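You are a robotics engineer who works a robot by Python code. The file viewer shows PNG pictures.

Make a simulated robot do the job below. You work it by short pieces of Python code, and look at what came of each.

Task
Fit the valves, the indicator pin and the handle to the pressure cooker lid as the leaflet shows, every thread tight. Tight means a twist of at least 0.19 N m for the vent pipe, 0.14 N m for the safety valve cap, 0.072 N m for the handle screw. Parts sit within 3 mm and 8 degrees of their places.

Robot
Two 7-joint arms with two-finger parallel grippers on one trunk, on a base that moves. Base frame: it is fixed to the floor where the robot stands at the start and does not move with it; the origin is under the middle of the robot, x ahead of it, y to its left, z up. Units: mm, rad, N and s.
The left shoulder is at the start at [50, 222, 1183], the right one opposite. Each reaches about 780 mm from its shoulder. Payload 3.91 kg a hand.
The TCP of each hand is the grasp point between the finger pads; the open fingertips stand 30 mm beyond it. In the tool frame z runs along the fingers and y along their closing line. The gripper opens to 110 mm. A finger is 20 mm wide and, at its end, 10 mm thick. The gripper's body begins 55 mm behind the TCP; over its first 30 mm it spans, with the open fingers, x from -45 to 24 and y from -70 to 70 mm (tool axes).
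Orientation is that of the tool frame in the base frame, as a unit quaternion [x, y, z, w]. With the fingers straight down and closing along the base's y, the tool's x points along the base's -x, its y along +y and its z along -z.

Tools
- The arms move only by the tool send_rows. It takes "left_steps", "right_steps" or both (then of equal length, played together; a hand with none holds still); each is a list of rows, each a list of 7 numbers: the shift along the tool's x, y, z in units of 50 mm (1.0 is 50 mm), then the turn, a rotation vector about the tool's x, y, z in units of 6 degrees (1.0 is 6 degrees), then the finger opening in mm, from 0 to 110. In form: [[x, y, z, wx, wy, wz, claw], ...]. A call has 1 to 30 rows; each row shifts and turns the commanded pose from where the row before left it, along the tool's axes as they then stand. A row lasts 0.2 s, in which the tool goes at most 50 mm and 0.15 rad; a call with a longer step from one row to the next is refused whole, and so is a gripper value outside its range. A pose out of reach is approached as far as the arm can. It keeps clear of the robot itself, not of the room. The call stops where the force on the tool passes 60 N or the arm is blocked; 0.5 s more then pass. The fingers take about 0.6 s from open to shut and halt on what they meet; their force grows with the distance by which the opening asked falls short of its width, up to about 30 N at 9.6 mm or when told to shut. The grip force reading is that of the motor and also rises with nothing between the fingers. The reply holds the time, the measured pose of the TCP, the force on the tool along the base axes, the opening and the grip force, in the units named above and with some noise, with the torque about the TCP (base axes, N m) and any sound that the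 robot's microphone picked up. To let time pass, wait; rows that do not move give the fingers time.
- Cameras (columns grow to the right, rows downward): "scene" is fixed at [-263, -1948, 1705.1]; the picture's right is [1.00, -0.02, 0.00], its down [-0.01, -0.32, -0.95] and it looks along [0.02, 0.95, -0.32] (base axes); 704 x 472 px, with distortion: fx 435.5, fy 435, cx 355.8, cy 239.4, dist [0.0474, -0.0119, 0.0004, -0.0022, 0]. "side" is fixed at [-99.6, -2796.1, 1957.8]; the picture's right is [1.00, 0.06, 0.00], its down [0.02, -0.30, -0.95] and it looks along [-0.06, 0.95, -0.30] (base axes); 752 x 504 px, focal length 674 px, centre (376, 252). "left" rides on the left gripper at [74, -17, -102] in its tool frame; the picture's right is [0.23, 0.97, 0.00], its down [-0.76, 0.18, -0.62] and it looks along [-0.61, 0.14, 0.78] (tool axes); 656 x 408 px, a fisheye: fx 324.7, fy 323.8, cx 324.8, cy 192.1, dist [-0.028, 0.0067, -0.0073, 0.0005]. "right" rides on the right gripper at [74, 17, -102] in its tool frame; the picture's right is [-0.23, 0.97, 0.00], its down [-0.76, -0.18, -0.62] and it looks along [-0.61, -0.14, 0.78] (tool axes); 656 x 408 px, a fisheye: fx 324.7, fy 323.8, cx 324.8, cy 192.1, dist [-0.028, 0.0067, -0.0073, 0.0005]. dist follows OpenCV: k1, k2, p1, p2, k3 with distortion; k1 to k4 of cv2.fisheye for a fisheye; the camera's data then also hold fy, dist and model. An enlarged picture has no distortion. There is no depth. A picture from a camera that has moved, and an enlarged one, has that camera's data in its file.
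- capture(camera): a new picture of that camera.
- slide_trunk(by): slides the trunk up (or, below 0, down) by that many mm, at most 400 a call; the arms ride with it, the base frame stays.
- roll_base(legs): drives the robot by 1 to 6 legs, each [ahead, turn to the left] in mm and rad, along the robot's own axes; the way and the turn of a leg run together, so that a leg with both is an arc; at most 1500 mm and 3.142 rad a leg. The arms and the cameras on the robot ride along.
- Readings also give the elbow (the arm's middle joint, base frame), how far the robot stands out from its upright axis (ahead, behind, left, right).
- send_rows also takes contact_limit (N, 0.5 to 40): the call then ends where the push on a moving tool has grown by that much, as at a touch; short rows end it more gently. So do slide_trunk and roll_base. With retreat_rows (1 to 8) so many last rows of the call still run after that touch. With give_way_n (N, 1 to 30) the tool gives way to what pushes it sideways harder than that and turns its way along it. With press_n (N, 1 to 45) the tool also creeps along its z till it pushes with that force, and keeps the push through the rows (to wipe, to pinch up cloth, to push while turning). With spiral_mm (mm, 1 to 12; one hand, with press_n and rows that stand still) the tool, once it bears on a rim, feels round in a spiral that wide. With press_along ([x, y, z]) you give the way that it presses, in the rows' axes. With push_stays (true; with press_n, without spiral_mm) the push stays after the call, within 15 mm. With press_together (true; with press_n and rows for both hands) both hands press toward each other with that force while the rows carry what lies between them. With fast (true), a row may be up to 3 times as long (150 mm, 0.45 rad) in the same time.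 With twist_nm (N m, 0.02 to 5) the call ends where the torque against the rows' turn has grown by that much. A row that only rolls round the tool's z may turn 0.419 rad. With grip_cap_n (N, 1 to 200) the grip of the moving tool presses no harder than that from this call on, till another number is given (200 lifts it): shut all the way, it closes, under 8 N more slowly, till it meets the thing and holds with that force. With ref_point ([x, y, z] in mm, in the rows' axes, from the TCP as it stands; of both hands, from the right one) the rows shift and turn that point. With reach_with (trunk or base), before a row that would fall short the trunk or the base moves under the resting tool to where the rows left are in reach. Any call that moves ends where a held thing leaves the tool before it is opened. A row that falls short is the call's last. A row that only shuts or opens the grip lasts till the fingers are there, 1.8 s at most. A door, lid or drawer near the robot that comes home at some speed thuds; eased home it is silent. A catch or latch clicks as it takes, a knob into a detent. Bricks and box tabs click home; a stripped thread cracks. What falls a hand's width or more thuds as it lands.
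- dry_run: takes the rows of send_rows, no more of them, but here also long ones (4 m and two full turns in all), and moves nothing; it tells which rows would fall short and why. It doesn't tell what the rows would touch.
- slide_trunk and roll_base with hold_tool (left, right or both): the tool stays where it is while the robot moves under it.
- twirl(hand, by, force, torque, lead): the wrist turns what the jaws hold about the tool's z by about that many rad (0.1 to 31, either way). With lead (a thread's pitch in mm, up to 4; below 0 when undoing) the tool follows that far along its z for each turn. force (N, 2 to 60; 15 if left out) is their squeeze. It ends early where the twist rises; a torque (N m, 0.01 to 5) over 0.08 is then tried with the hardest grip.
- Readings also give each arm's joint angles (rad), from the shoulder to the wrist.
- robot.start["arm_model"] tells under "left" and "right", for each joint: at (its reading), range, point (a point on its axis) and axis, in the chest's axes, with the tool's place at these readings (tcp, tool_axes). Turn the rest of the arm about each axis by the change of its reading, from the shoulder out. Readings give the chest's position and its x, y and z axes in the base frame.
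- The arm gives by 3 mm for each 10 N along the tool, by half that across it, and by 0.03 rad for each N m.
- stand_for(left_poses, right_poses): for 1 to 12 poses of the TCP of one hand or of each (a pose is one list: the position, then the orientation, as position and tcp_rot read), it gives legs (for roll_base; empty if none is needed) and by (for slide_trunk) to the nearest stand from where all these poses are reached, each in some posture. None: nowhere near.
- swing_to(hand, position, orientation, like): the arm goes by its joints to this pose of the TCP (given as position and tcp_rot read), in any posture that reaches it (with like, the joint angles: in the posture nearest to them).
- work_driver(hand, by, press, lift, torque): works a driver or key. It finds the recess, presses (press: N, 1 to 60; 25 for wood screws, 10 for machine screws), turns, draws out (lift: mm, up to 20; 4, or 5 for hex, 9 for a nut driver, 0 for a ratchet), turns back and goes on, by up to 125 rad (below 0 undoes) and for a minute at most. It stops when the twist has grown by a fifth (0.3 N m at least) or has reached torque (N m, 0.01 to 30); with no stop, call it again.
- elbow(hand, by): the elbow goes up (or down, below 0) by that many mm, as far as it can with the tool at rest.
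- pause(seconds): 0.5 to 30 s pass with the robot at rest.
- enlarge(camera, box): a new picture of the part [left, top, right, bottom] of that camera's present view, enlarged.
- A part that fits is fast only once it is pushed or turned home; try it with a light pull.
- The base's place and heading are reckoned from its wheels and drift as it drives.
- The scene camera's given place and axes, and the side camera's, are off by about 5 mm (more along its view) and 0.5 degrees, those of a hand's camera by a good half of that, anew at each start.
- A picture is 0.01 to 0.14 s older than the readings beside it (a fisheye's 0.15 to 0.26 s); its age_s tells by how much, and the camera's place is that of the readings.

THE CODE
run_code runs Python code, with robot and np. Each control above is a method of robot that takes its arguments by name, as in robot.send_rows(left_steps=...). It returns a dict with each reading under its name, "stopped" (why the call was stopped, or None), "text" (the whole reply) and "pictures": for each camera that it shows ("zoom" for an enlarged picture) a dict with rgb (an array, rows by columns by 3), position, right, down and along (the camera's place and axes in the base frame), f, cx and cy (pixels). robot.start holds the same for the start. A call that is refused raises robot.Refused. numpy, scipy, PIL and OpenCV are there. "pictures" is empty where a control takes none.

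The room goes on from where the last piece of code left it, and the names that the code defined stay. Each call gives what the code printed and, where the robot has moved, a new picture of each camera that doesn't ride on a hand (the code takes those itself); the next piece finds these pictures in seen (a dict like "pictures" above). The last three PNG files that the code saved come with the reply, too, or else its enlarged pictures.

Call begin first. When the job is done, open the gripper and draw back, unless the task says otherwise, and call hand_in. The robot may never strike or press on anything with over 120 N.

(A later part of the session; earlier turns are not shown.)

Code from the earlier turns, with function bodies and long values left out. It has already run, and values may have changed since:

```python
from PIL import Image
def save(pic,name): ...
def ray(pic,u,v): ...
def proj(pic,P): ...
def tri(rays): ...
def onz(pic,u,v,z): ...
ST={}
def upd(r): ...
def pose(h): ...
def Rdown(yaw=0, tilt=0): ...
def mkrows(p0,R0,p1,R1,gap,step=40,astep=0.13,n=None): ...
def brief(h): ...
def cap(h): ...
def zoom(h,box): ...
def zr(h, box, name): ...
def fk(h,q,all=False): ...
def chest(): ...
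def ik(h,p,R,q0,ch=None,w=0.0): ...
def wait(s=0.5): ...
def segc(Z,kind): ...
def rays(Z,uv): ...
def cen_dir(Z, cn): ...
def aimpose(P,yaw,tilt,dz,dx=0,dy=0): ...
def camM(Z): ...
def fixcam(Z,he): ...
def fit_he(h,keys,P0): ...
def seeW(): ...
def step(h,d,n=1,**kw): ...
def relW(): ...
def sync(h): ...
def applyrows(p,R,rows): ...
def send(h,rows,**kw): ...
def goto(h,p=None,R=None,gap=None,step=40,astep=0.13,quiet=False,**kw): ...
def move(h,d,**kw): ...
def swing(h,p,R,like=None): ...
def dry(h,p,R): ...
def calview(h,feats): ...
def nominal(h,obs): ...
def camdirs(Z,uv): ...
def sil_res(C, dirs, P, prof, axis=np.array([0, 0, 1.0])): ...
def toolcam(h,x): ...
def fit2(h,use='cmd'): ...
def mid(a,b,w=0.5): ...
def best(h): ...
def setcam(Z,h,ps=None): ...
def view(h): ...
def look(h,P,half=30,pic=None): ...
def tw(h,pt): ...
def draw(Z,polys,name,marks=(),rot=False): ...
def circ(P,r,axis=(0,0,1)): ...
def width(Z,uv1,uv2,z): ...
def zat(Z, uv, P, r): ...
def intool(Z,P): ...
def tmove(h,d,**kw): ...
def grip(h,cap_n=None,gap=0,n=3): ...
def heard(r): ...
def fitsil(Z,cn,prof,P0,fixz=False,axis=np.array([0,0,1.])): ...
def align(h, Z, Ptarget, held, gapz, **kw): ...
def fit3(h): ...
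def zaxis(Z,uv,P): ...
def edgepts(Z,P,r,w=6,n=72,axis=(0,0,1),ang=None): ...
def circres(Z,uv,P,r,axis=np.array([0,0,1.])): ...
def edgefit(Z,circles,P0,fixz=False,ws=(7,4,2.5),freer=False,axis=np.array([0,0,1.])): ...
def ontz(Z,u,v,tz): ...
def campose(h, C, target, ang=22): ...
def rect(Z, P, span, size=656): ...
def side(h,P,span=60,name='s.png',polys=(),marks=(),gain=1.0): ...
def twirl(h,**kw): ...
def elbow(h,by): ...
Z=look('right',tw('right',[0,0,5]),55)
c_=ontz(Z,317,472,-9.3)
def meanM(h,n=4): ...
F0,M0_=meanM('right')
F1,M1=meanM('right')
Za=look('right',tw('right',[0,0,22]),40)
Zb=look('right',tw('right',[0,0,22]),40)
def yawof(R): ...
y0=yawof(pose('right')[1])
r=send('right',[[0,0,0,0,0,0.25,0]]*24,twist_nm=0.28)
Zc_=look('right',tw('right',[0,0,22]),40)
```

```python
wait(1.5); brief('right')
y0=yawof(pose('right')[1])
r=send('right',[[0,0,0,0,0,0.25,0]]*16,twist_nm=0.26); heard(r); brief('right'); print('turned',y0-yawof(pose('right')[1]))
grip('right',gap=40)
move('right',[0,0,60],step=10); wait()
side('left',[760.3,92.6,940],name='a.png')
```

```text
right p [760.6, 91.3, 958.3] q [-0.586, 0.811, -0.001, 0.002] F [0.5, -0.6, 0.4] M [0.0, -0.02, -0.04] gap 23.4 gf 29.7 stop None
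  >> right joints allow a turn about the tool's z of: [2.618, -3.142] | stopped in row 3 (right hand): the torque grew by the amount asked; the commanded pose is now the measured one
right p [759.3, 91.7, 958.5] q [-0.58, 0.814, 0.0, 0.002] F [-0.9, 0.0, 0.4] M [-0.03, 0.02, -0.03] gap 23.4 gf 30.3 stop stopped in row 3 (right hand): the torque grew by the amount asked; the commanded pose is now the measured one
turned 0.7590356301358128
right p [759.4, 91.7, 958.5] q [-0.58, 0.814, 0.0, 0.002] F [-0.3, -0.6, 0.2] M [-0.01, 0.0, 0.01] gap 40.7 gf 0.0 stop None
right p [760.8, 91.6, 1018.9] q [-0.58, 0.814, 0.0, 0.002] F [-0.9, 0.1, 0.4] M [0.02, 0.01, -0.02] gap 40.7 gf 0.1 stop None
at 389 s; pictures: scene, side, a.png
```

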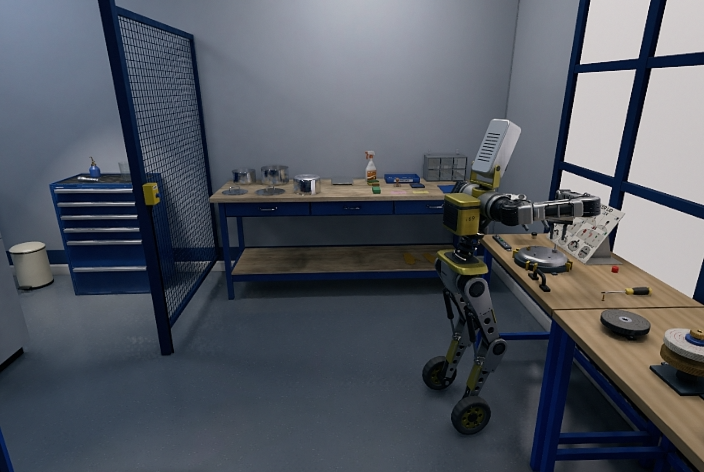

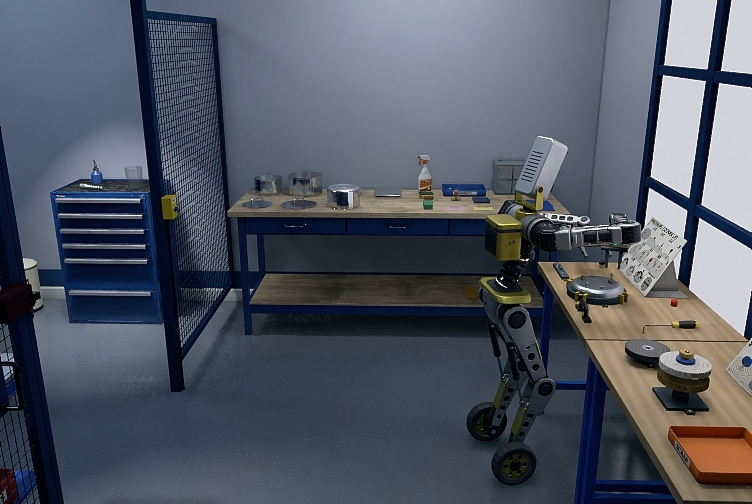

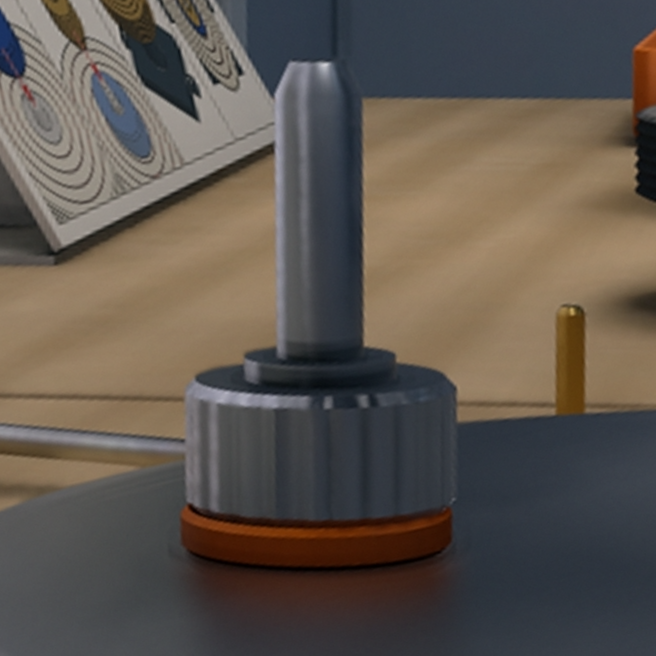

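```python
p,R=campose('right',[760,-235,1010],[760,93,960]); print(p,dry('right',p,R))
goto('right',p,R,gap=110); print(ST['right_elbow'],ST['right_joint angles'])
PWt=np.array([826,483,890.])
move('left',[-20,60,20],quiet=True)
p,R=aimpose(PWt,-30,10,80); print(dry('left',p,R)); goto('left',p,R,gap=70); wait(); print(ST['left_elbow'],ST['left_joint angles'])
Z1=look('left',PWt,50); draw(Z1,[],'a.png',[PWt])
p,R=aimpose(PWt,40,20,80); print(dry('left',p,R)); goto('left',p,R); wait(); print(ST['left_elbow'],ST['left_joint angles'])
Z2=look('left',PWt,50); draw(Z2,[],'b.png',[PWt]); save(view('left'),'c.png')
```

```text
[ 778.76 -111.31 1022.02] every row is in reach
right p [781.0, -112.2, 1021.5] q [-0.614, 0.615, 0.35, 0.351] F [-0.2, 0.0, -0.6] M [0.04, 0.02, 0.0] gap 110.1 gf 0.0 stop None
[537.7, -416.6, 1183.8] [1.319, 1.546, -1.555, 1.874, 2.564, -0.949, -1.464]
every row is in reach
left p [811.9, 490.2, 967.5] q [0.259, 0.962, -0.027, 0.085] F [-0.4, 0.5, -0.7] M [-0.04, -0.01, 0.01] gap 73.5 gf 0.0 stop None
[497.3, 538.7, 1157.6] [1.436, 0.754, -1.431, 1.185, 1.531, -1.414, -0.365]
every row is in reach
left p [805.4, 465.0, 965.4] q [-0.337, 0.926, 0.056, 0.162] F [1.1, -0.2, 0.4] M [0.03, 0.01, -0.01] gap 69.7 gf 0.0 stop None
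[490.7, 540.9, 1154.4] [1.449, 0.78, -1.511, 1.52, 1.164, -1.407, 1.211]
at 398 s; pictures: scene, side, a.png, b.png, c.png
```

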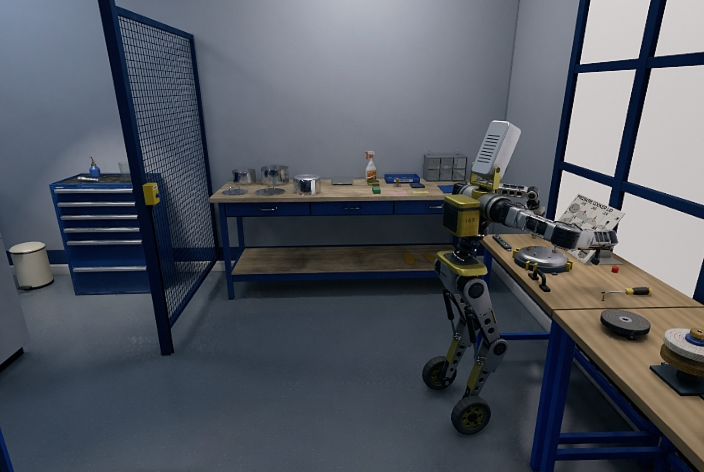

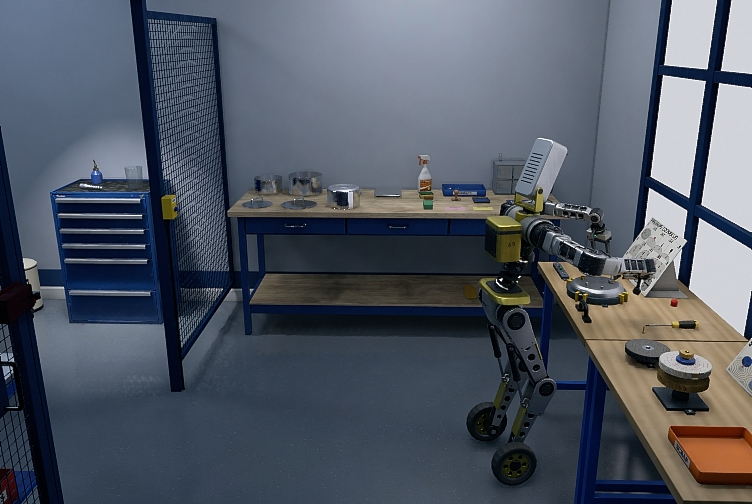

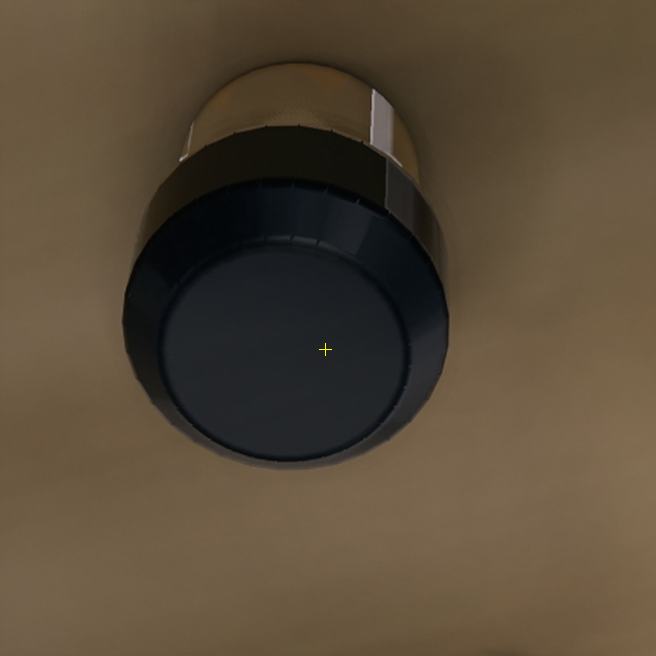

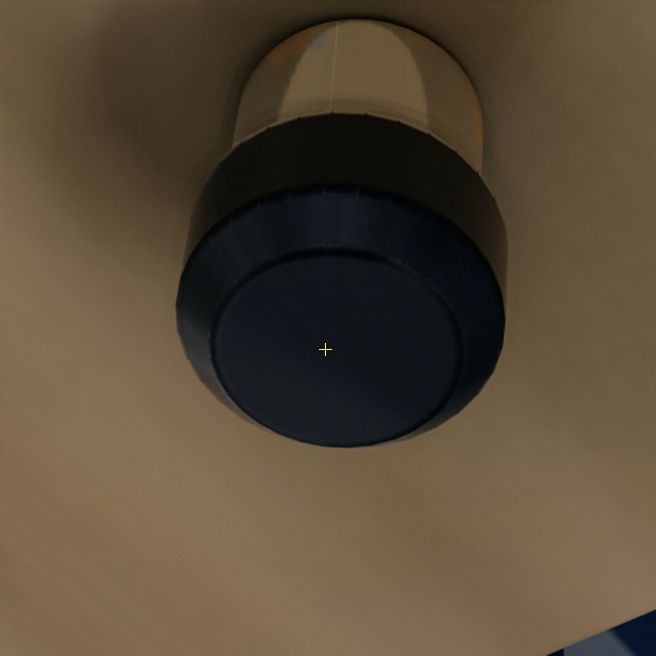

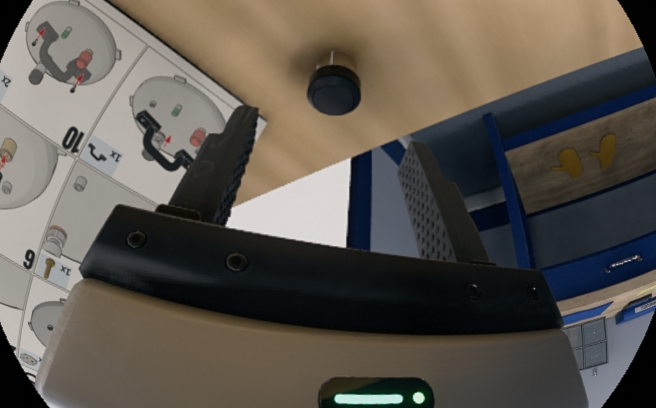

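```python
WtT,e=tri([ray(Z1,286,352),ray(Z2,338,349)]); print(WtT,e)
print('top d',width(Z1,(161,350),(411,354),WtT[2]),width(Z2,(213,349),(463,349),WtT[2]),'head d',width(Z1,(122,318),(449,325),WtT[2]-4),width(Z2,(176,308),(505,312),WtT[2]-4))
print('body d',width(Z2,(235,125),(484,135),864))
for r_ in (14,15): print(r_,'head edge',zat(Z2,(345,187),WtT,r_),'head low',zat(Z2,(348,113),WtT,r_))
for r_ in (12,12.5,13): print(r_,'foot',zat(Z2,(358,19),WtT,r_),zat(Z1,(300,62),WtT,r_))
```

```text
[822.21 480.37 894.98] [0.17, 0.17]
top d 24.07604140874975 24.02380973540836 head d 31.84255234216227 31.76660050835883
body d 25.84421457108224
14 head edge 889.1938885206331 head low 878.4281286657942
15 head edge 890.5054572113391 head low 879.8400606021055
12 foot 860.5442024898357 860.3017375174755
12.5 foot 861.3187600685616 861.3890882342115
13 foot 862.0928191675457 862.4759306017355
at 398 s; pictures: none, as the robot has not moved
```

```python
goto('left',[*WtT[:2],960],Rdown(0),gap=50,quiet=True)
goto('left',[*WtT[:2],909],step=10); wait()
Z=look('left',tw('left',[0,0,20]),60)
Pt=edgefit(Z,[(0,12.0)],WtT,ws=(14,8,4,2.5),fixz=True,freer=True); print(intool(Z,Pt))
Pt2=edgefit(Z,[(0,12.0)],Pt,ws=(4,2.5)); print(intool(Z,Pt2))
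draw(Z,[circ(Pt,12),circ(Pt-[0,0,3.5],16),circ(Pt-[0,0,33.5],13)],'a.png')
```

```text
left p [822.8, 479.1, 909.2] q [0.001, 1.0, -0.005, 0.001] F [0.0, -0.1, 1.1] M [0.0, 0.03, 0.02] gap 52.0 gf 0.2 stop None
  fit [822.25 480.26 894.98] [11.86] inl 0.75 59
[ 0.32  0.54 14.02]
  fit [823.09 480.49 893.62] [12.] inl 0.78 59
[-0.52  0.79 15.38]
at 402 s; pictures: scene, side, a.png
```

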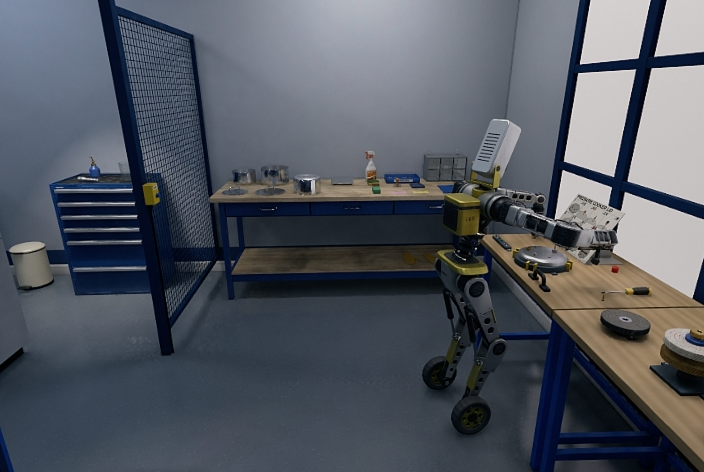

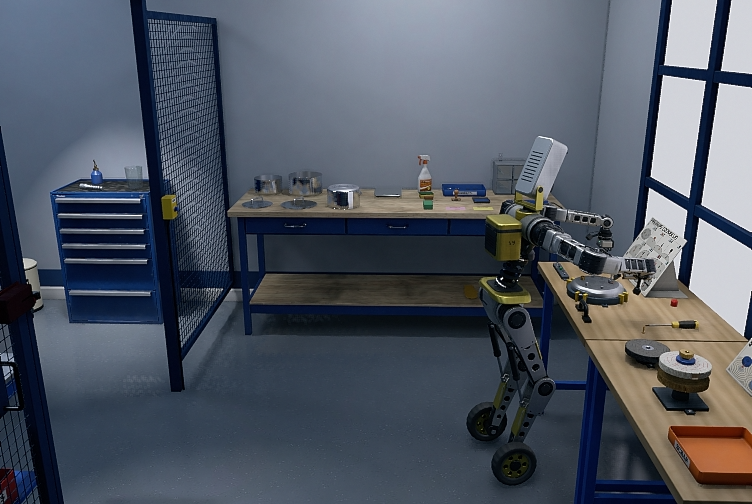

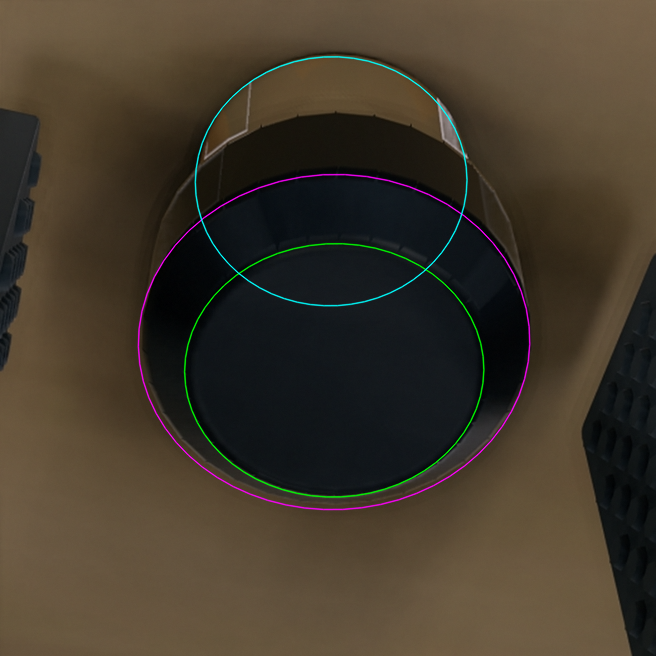

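```python
r=grip('left',20); heard(r)
move('left',[0,0,20],step=5,quiet=True); move('left',[0,0,120],step=25,quiet=True); wait(); brief('left')
PT=np.array([760.3,92.6,964.6])
goto('left',[770,300,1050],Rdown(-45),step=25,quiet=True)
goto('left',[*PT[:2],1050],Rdown(-90),step=25,quiet=True)
goto('left',[*PT[:2],964.6+48.5+6],step=6); wait(); print(ST['left_elbow'],ST['left_joint angles'])
Zs=side('right',[760.3,92.6,972],span=70,name='a.png',gain=1.4)
Z=look('left',tw('left',[0,0,45]),65); draw(Z,[circ(tw('left',[0.3,0,14]),12),circ([760.3,92.6,935.6],11.5),circ(tw('left',[0.3,0,47.5]),13)],'b.png')
```

```text
left p [822.9, 479.3, 908.9] q [0.001, 1.0, -0.005, 0.001] F [0.3, 0.2, 1.1] M [-0.03, -0.02, -0.01] gap 30.7 gf 17.2 stop None
  >> left joints allow a turn about the tool's z of: [3.142, -2.793]
left p [820.3, 481.2, 1047.9] q [0.001, 1.0, -0.005, 0.001] F [0.8, -0.1, 0.0] M [0.02, -0.03, 0.04] gap 30.7 gf 17.3 stop None
left p [758.6, 92.6, 1021.2] q [0.708, 0.706, -0.002, 0.002] F [0.4, -0.9, -1.0] M [0.0, -0.04, -0.01] gap 30.7 gf 17.7 stop None
[617.0, 344.9, 1180.8] [1.562, -0.024, -1.463, 1.354, 1.545, -1.669, -0.452]
at 413 s; pictures: scene, side, a.png, b.png
```

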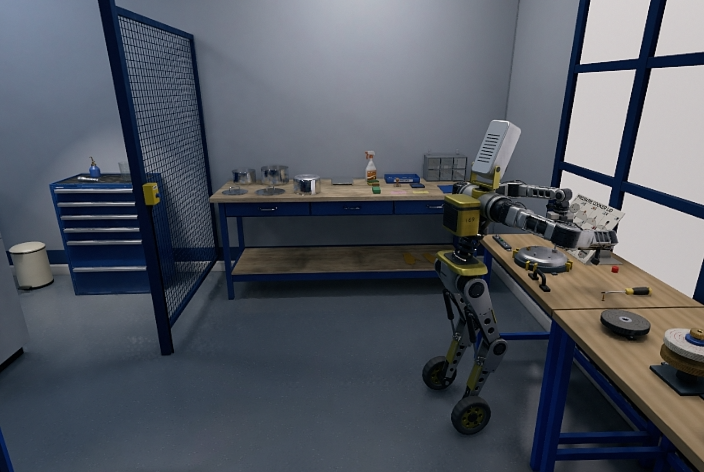

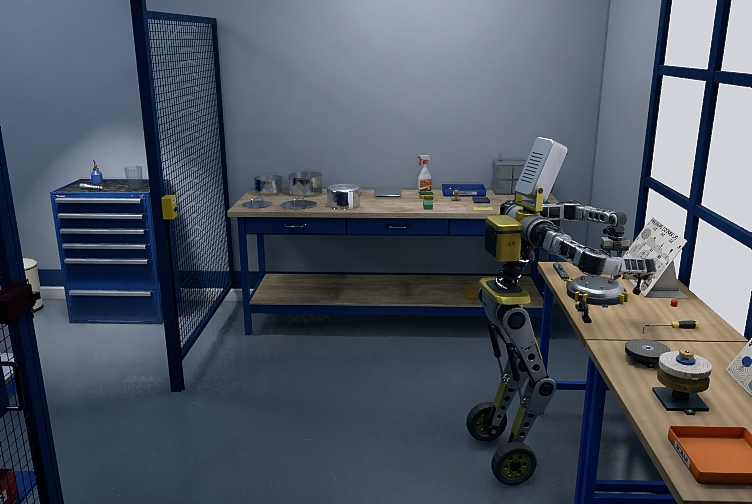

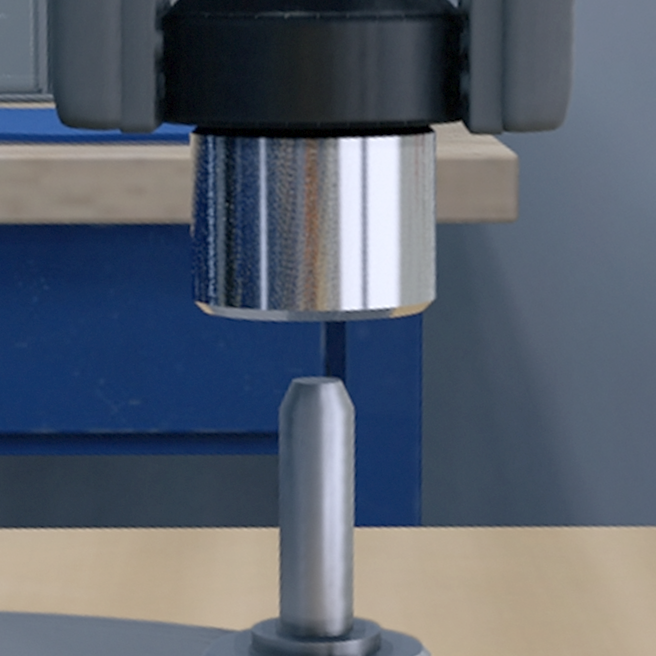

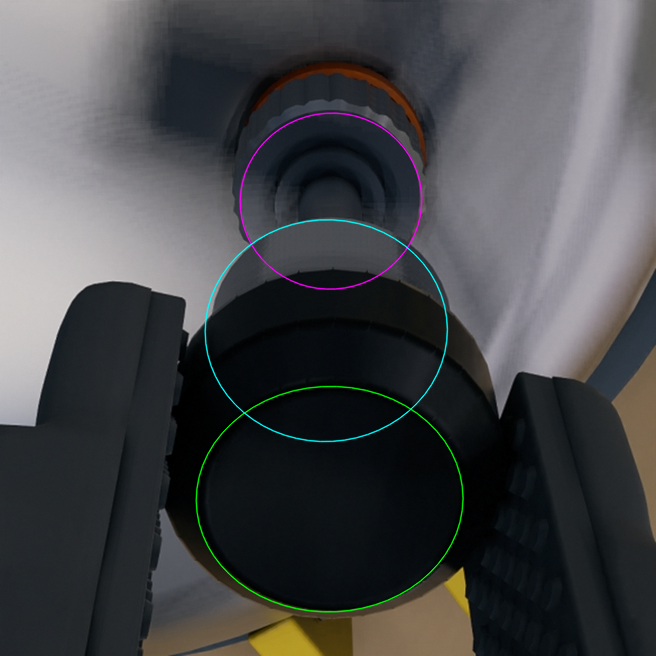

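```python
move('left',[0.4,0,-4],step=2,quiet=True)
r=move('left',[0,0,-33],step=1.2,contact_limit=3); heard(r); wait(); brief('left')
Zs=side('right',[760.3,92.6,950],span=70,name='a.png',gain=1.4)
```

```text
left p [760.7, 92.2, 994.3] q [0.708, 0.706, -0.003, 0.002] F [-0.7, 0.3, 1.1] M [0.01, -0.01, -0.02] gap 30.7 gf 17.8 stop stopped in row 23 (left hand): the force on the tool changed by as much as was asked; the commanded pose now lies on the row's line, as far along as the tool got
  >> left joints allow a turn about the tool's z of: [2.443, -3.491] | stopped in row 23 (left hand): the force on the tool changed by as much as was asked; the commanded pose now lies on the row's line, as far along as the tool got
left p [760.7, 92.2, 994.3] q [0.708, 0.706, -0.003, 0.002] F [0.1, 0.6, -0.3] M [0.01, 0.04, -0.02] gap 30.7 gf 18.1 stop None
at 420 s; pictures: scene, side, a.png
```

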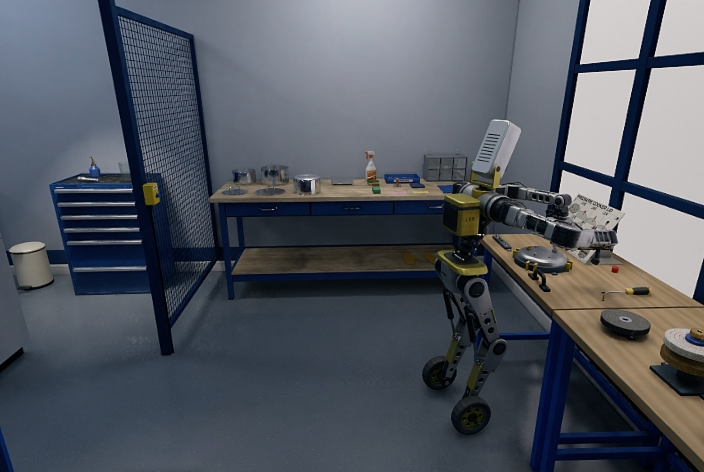

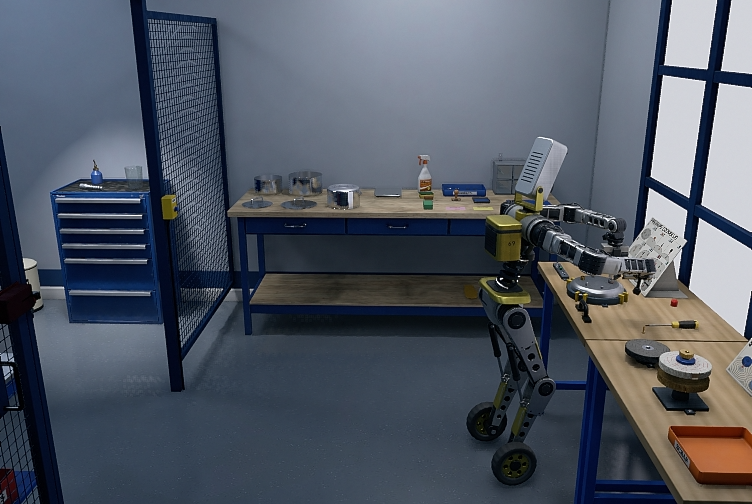

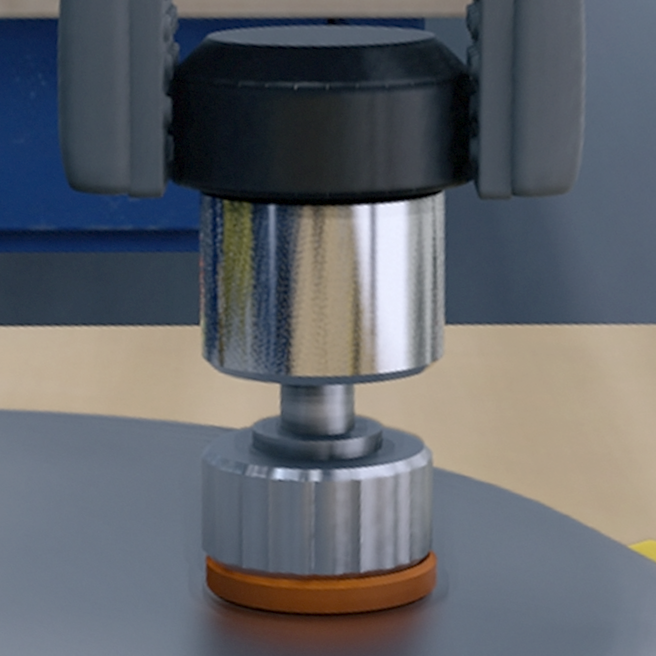

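```python
r=move('left',[-0.4,0,-8],step=0.6,contact_limit=10); heard(r); wait(); brief('left')
Zs=side('right',[760.3,92.6,950],span=70,name='a.png',gain=1.4)
```

```text
left p [760.4, 92.1, 994.3] q [0.707, 0.707, -0.002, 0.003] F [0.3, -0.1, 1.1] M [0.04, 0.0, -0.03] gap 30.7 gf 17.6 stop stopped in row 10 (left hand): the force on the tool changed by as much as was asked; the commanded pose now lies on the row's line, as far along as the tool got
  >> left joints allow a turn about the tool's z of: [2.443, -3.491] | stopped in row 10 (left hand): the force on the tool changed by as much as was asked; the commanded pose now lies on the row's line, as far along as the tool got
left p [759.8, 93.4, 993.9] q [0.707, 0.707, -0.002, 0.003] F [0.0, 0.1, 0.5] M [-0.01, 0.05, -0.01] gap 30.7 gf 17.2 stop None
at 423 s; pictures: scene, side, a.png
```

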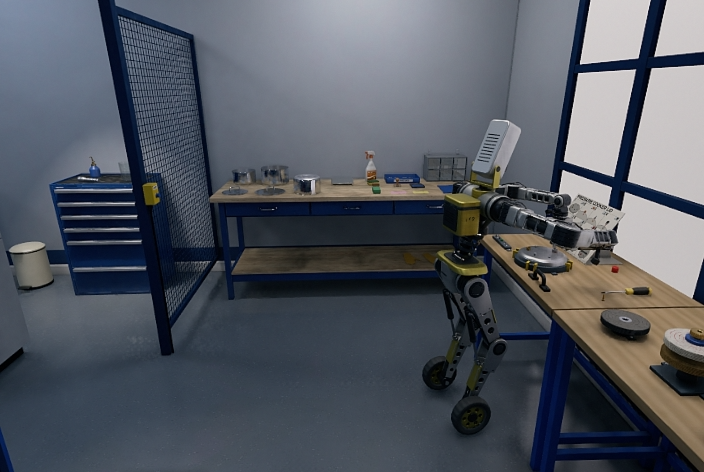

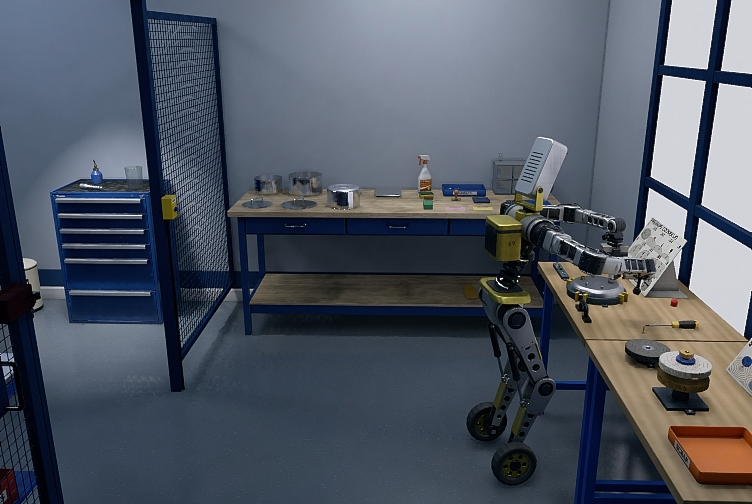

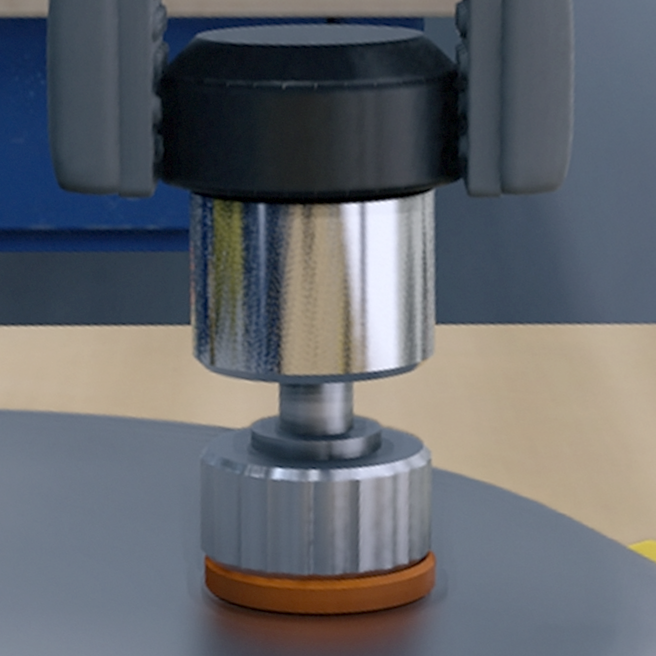

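```python
grip('left',gap=48)
move('left',[0,0,55],step=10); wait()
Zs=side('right',[760.3,92.6,950],span=70,name='a.png',gain=1.4)
# leaflet detail from the right camera
pic=view('right'); Image.fromarray(pic['rgb'][::-1,::-1]).save('b.png')
```

```text
left p [759.8, 93.4, 994.0] q [0.707, 0.707, -0.002, 0.003] F [0.4, 0.2, 0.2] M [-0.02, 0.02, -0.02] gap 47.7 gf 0.2 stop None
left p [759.0, 90.9, 1048.5] q [0.707, 0.707, -0.002, 0.003] F [-0.1, 0.3, 0.2] M [-0.02, -0.01, -0.01] gap 47.7 gf 0.1 stop None
at 426 s; pictures: scene, side, a.png, b.png
```

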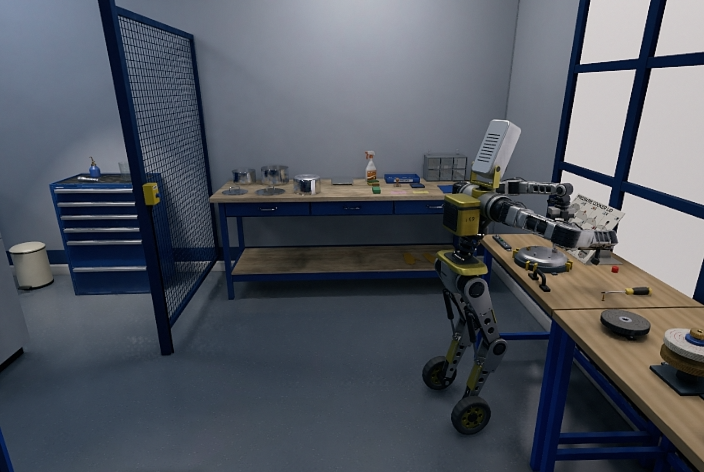

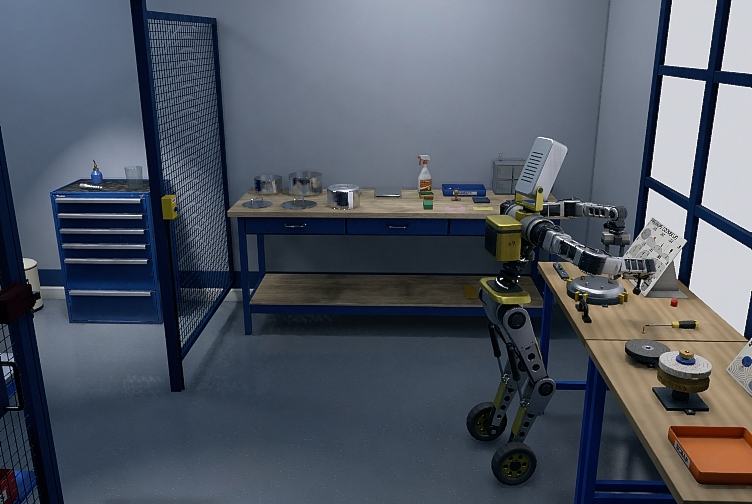

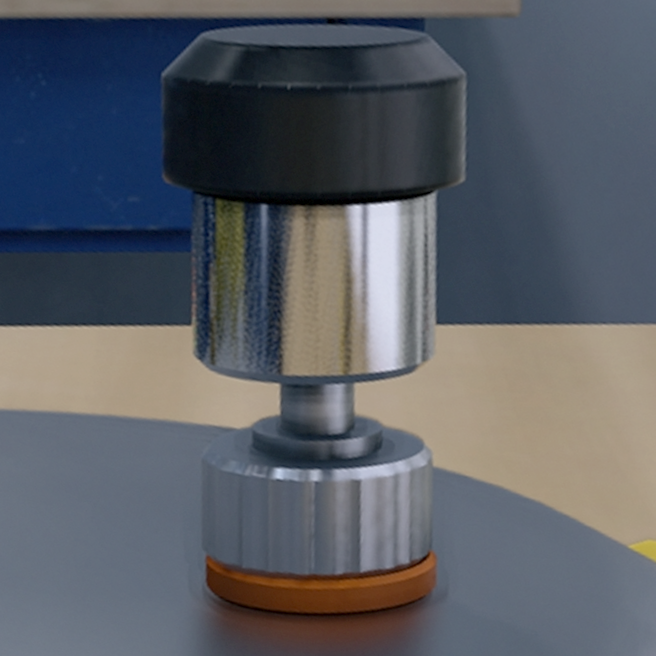

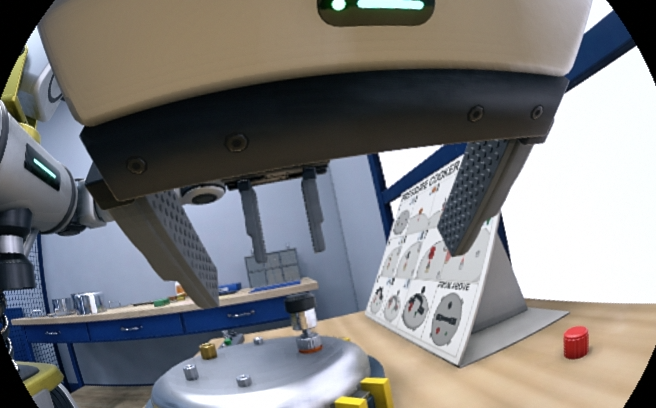

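```python
goto('left',[760,230,1080],Rdown(-45),gap=110,quiet=True)
goto('left',[830,230,1080],Rdown(0,30),quiet=True); wait()
pic=view('left'); Image.fromarray(pic['rgb'][::-1,::-1]).save('a.png'); print(ST['left_joint angles'])
```

```text
[1.585, 0.407, -1.396, 1.686, 1.164, -1.466, 1.007]
at 430 s; pictures: scene, side, a.png
```

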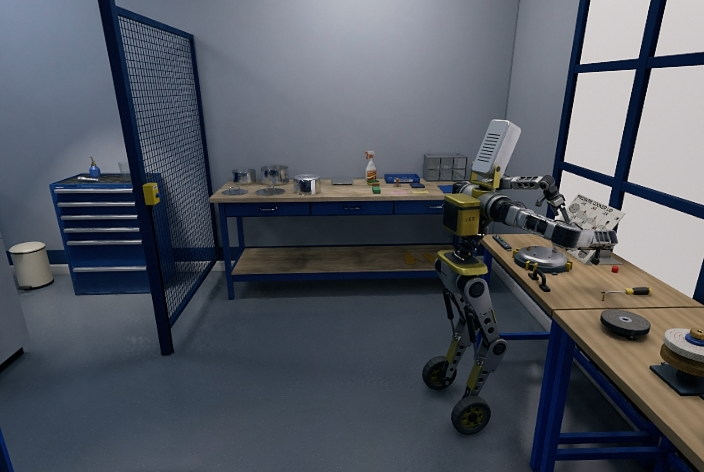

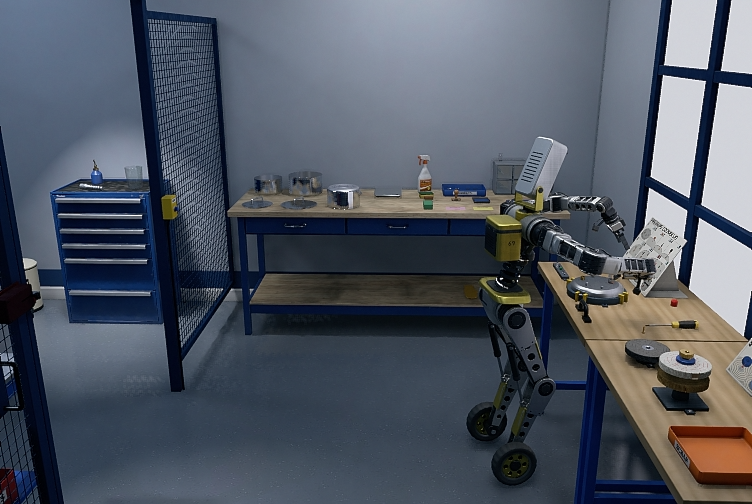

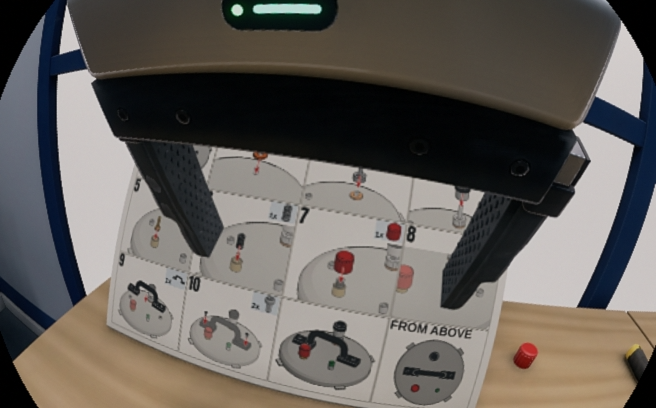

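```python
zr('left',[320,220,420,320],'a.png');zr('left',[278,305,378,400],'b.png');zr('left',[188,280,283,375],'c.png')
```

```text
at 430 s; pictures: a.png, b.png, c.png
```

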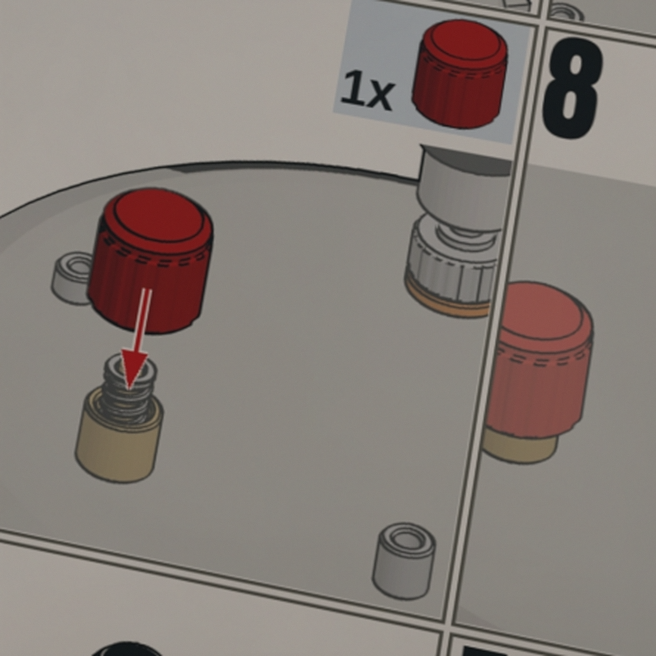

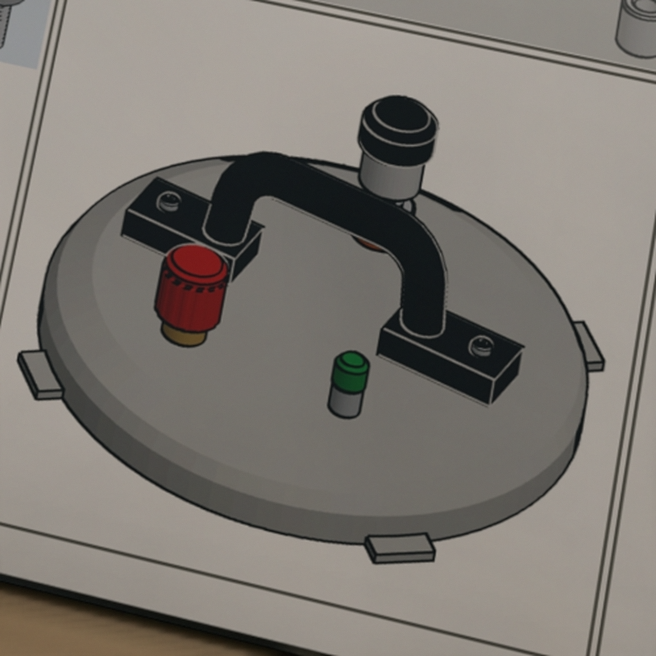

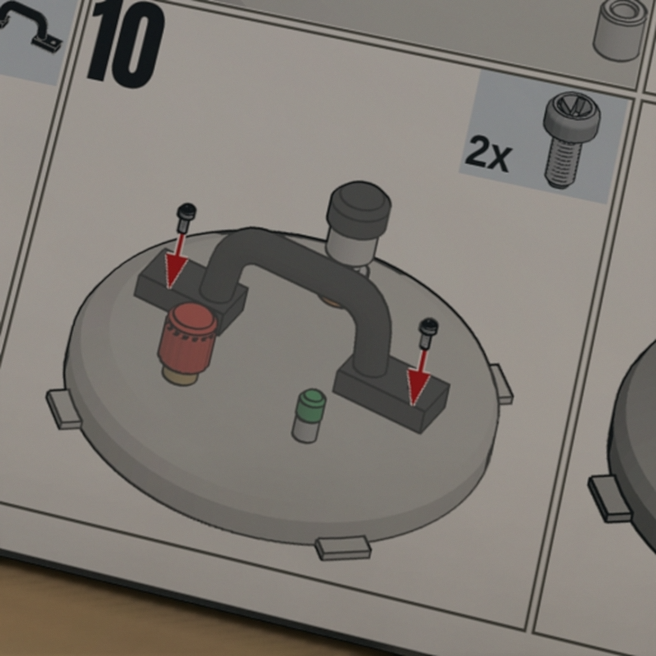

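```python
goto('right',[770,-290,1030],Rdown(30,0),gap=60,quiet=True); print(ST['right_elbow'],ST['right_joint angles'])
goto('left',[700,220,1060],Rdown(-30),gap=80,quiet=True)
PB=np.array([642,124,935.]); PSl=np.array([644,47,933.])
BV=[];SlV=[]
for i,(yaw,tilt) in enumerate([(0,0),(-90,10),(-140,0)]):
    p,R=aimpose([643,100,935],yaw,tilt,85,0,0); t=dry('left',p,R); print(t)
    if 'every' not in t: continue
    goto('left',p,R); wait(); print(ST['left_elbow'],ST['left_joint angles'])
    BV.append(look('left',PB,35)); SlV.append(look('left',PSl,35))
def mont(ims,name,size=None):
    ims=[np.asarray(Image.open(i)) if isinstance(i,str) else np.asarray(i['rgb']).astype(np.uint8) for i in ims]
    Image.fromarray(np.concatenate(ims,1)).save(name)
mont(BV,'a.png'); mont(SlV,'b.png')
```

```text
[515.9, -421.9, 1189.0] [1.319, 1.621, -1.211, 1.909, 1.618, -1.665, 0.024]
every row is in reach
left p [642.6, 101.1, 1016.6] q [-0.002, 1.0, -0.003, 0.0] F [-0.5, -0.1, 0.0] M [-0.02, -0.02, -0.02] gap 80.0 gf 0.0 stop None
[605.8, 385.6, 1180.5] [1.555, 0.122, -1.477, 1.897, 1.587, -1.658, 1.52]
every row is in reach
left p [643.0, 115.4, 1016.9] q [0.704, 0.705, -0.065, 0.06] F [0.8, 1.0, 0.1] M [-0.01, -0.01, 0.0] gap 80.0 gf 0.0 stop None
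[588.7, 428.4, 1162.5] [1.499, 0.278, -1.433, 1.988, 1.581, -1.534, -0.115]
every row is in reach
left p [642.1, 99.2, 1019.9] q [0.94, 0.341, -0.001, -0.002] F [-0.3, 1.0, 0.7] M [0.01, -0.01, -0.04] gap 80.0 gf 0.1 stop None
[608.1, 384.4, 1180.0] [1.557, 0.117, -1.473, 1.892, 1.59, -1.669, -0.922]
at 442 s; pictures: scene, side, a.png, b.png
```

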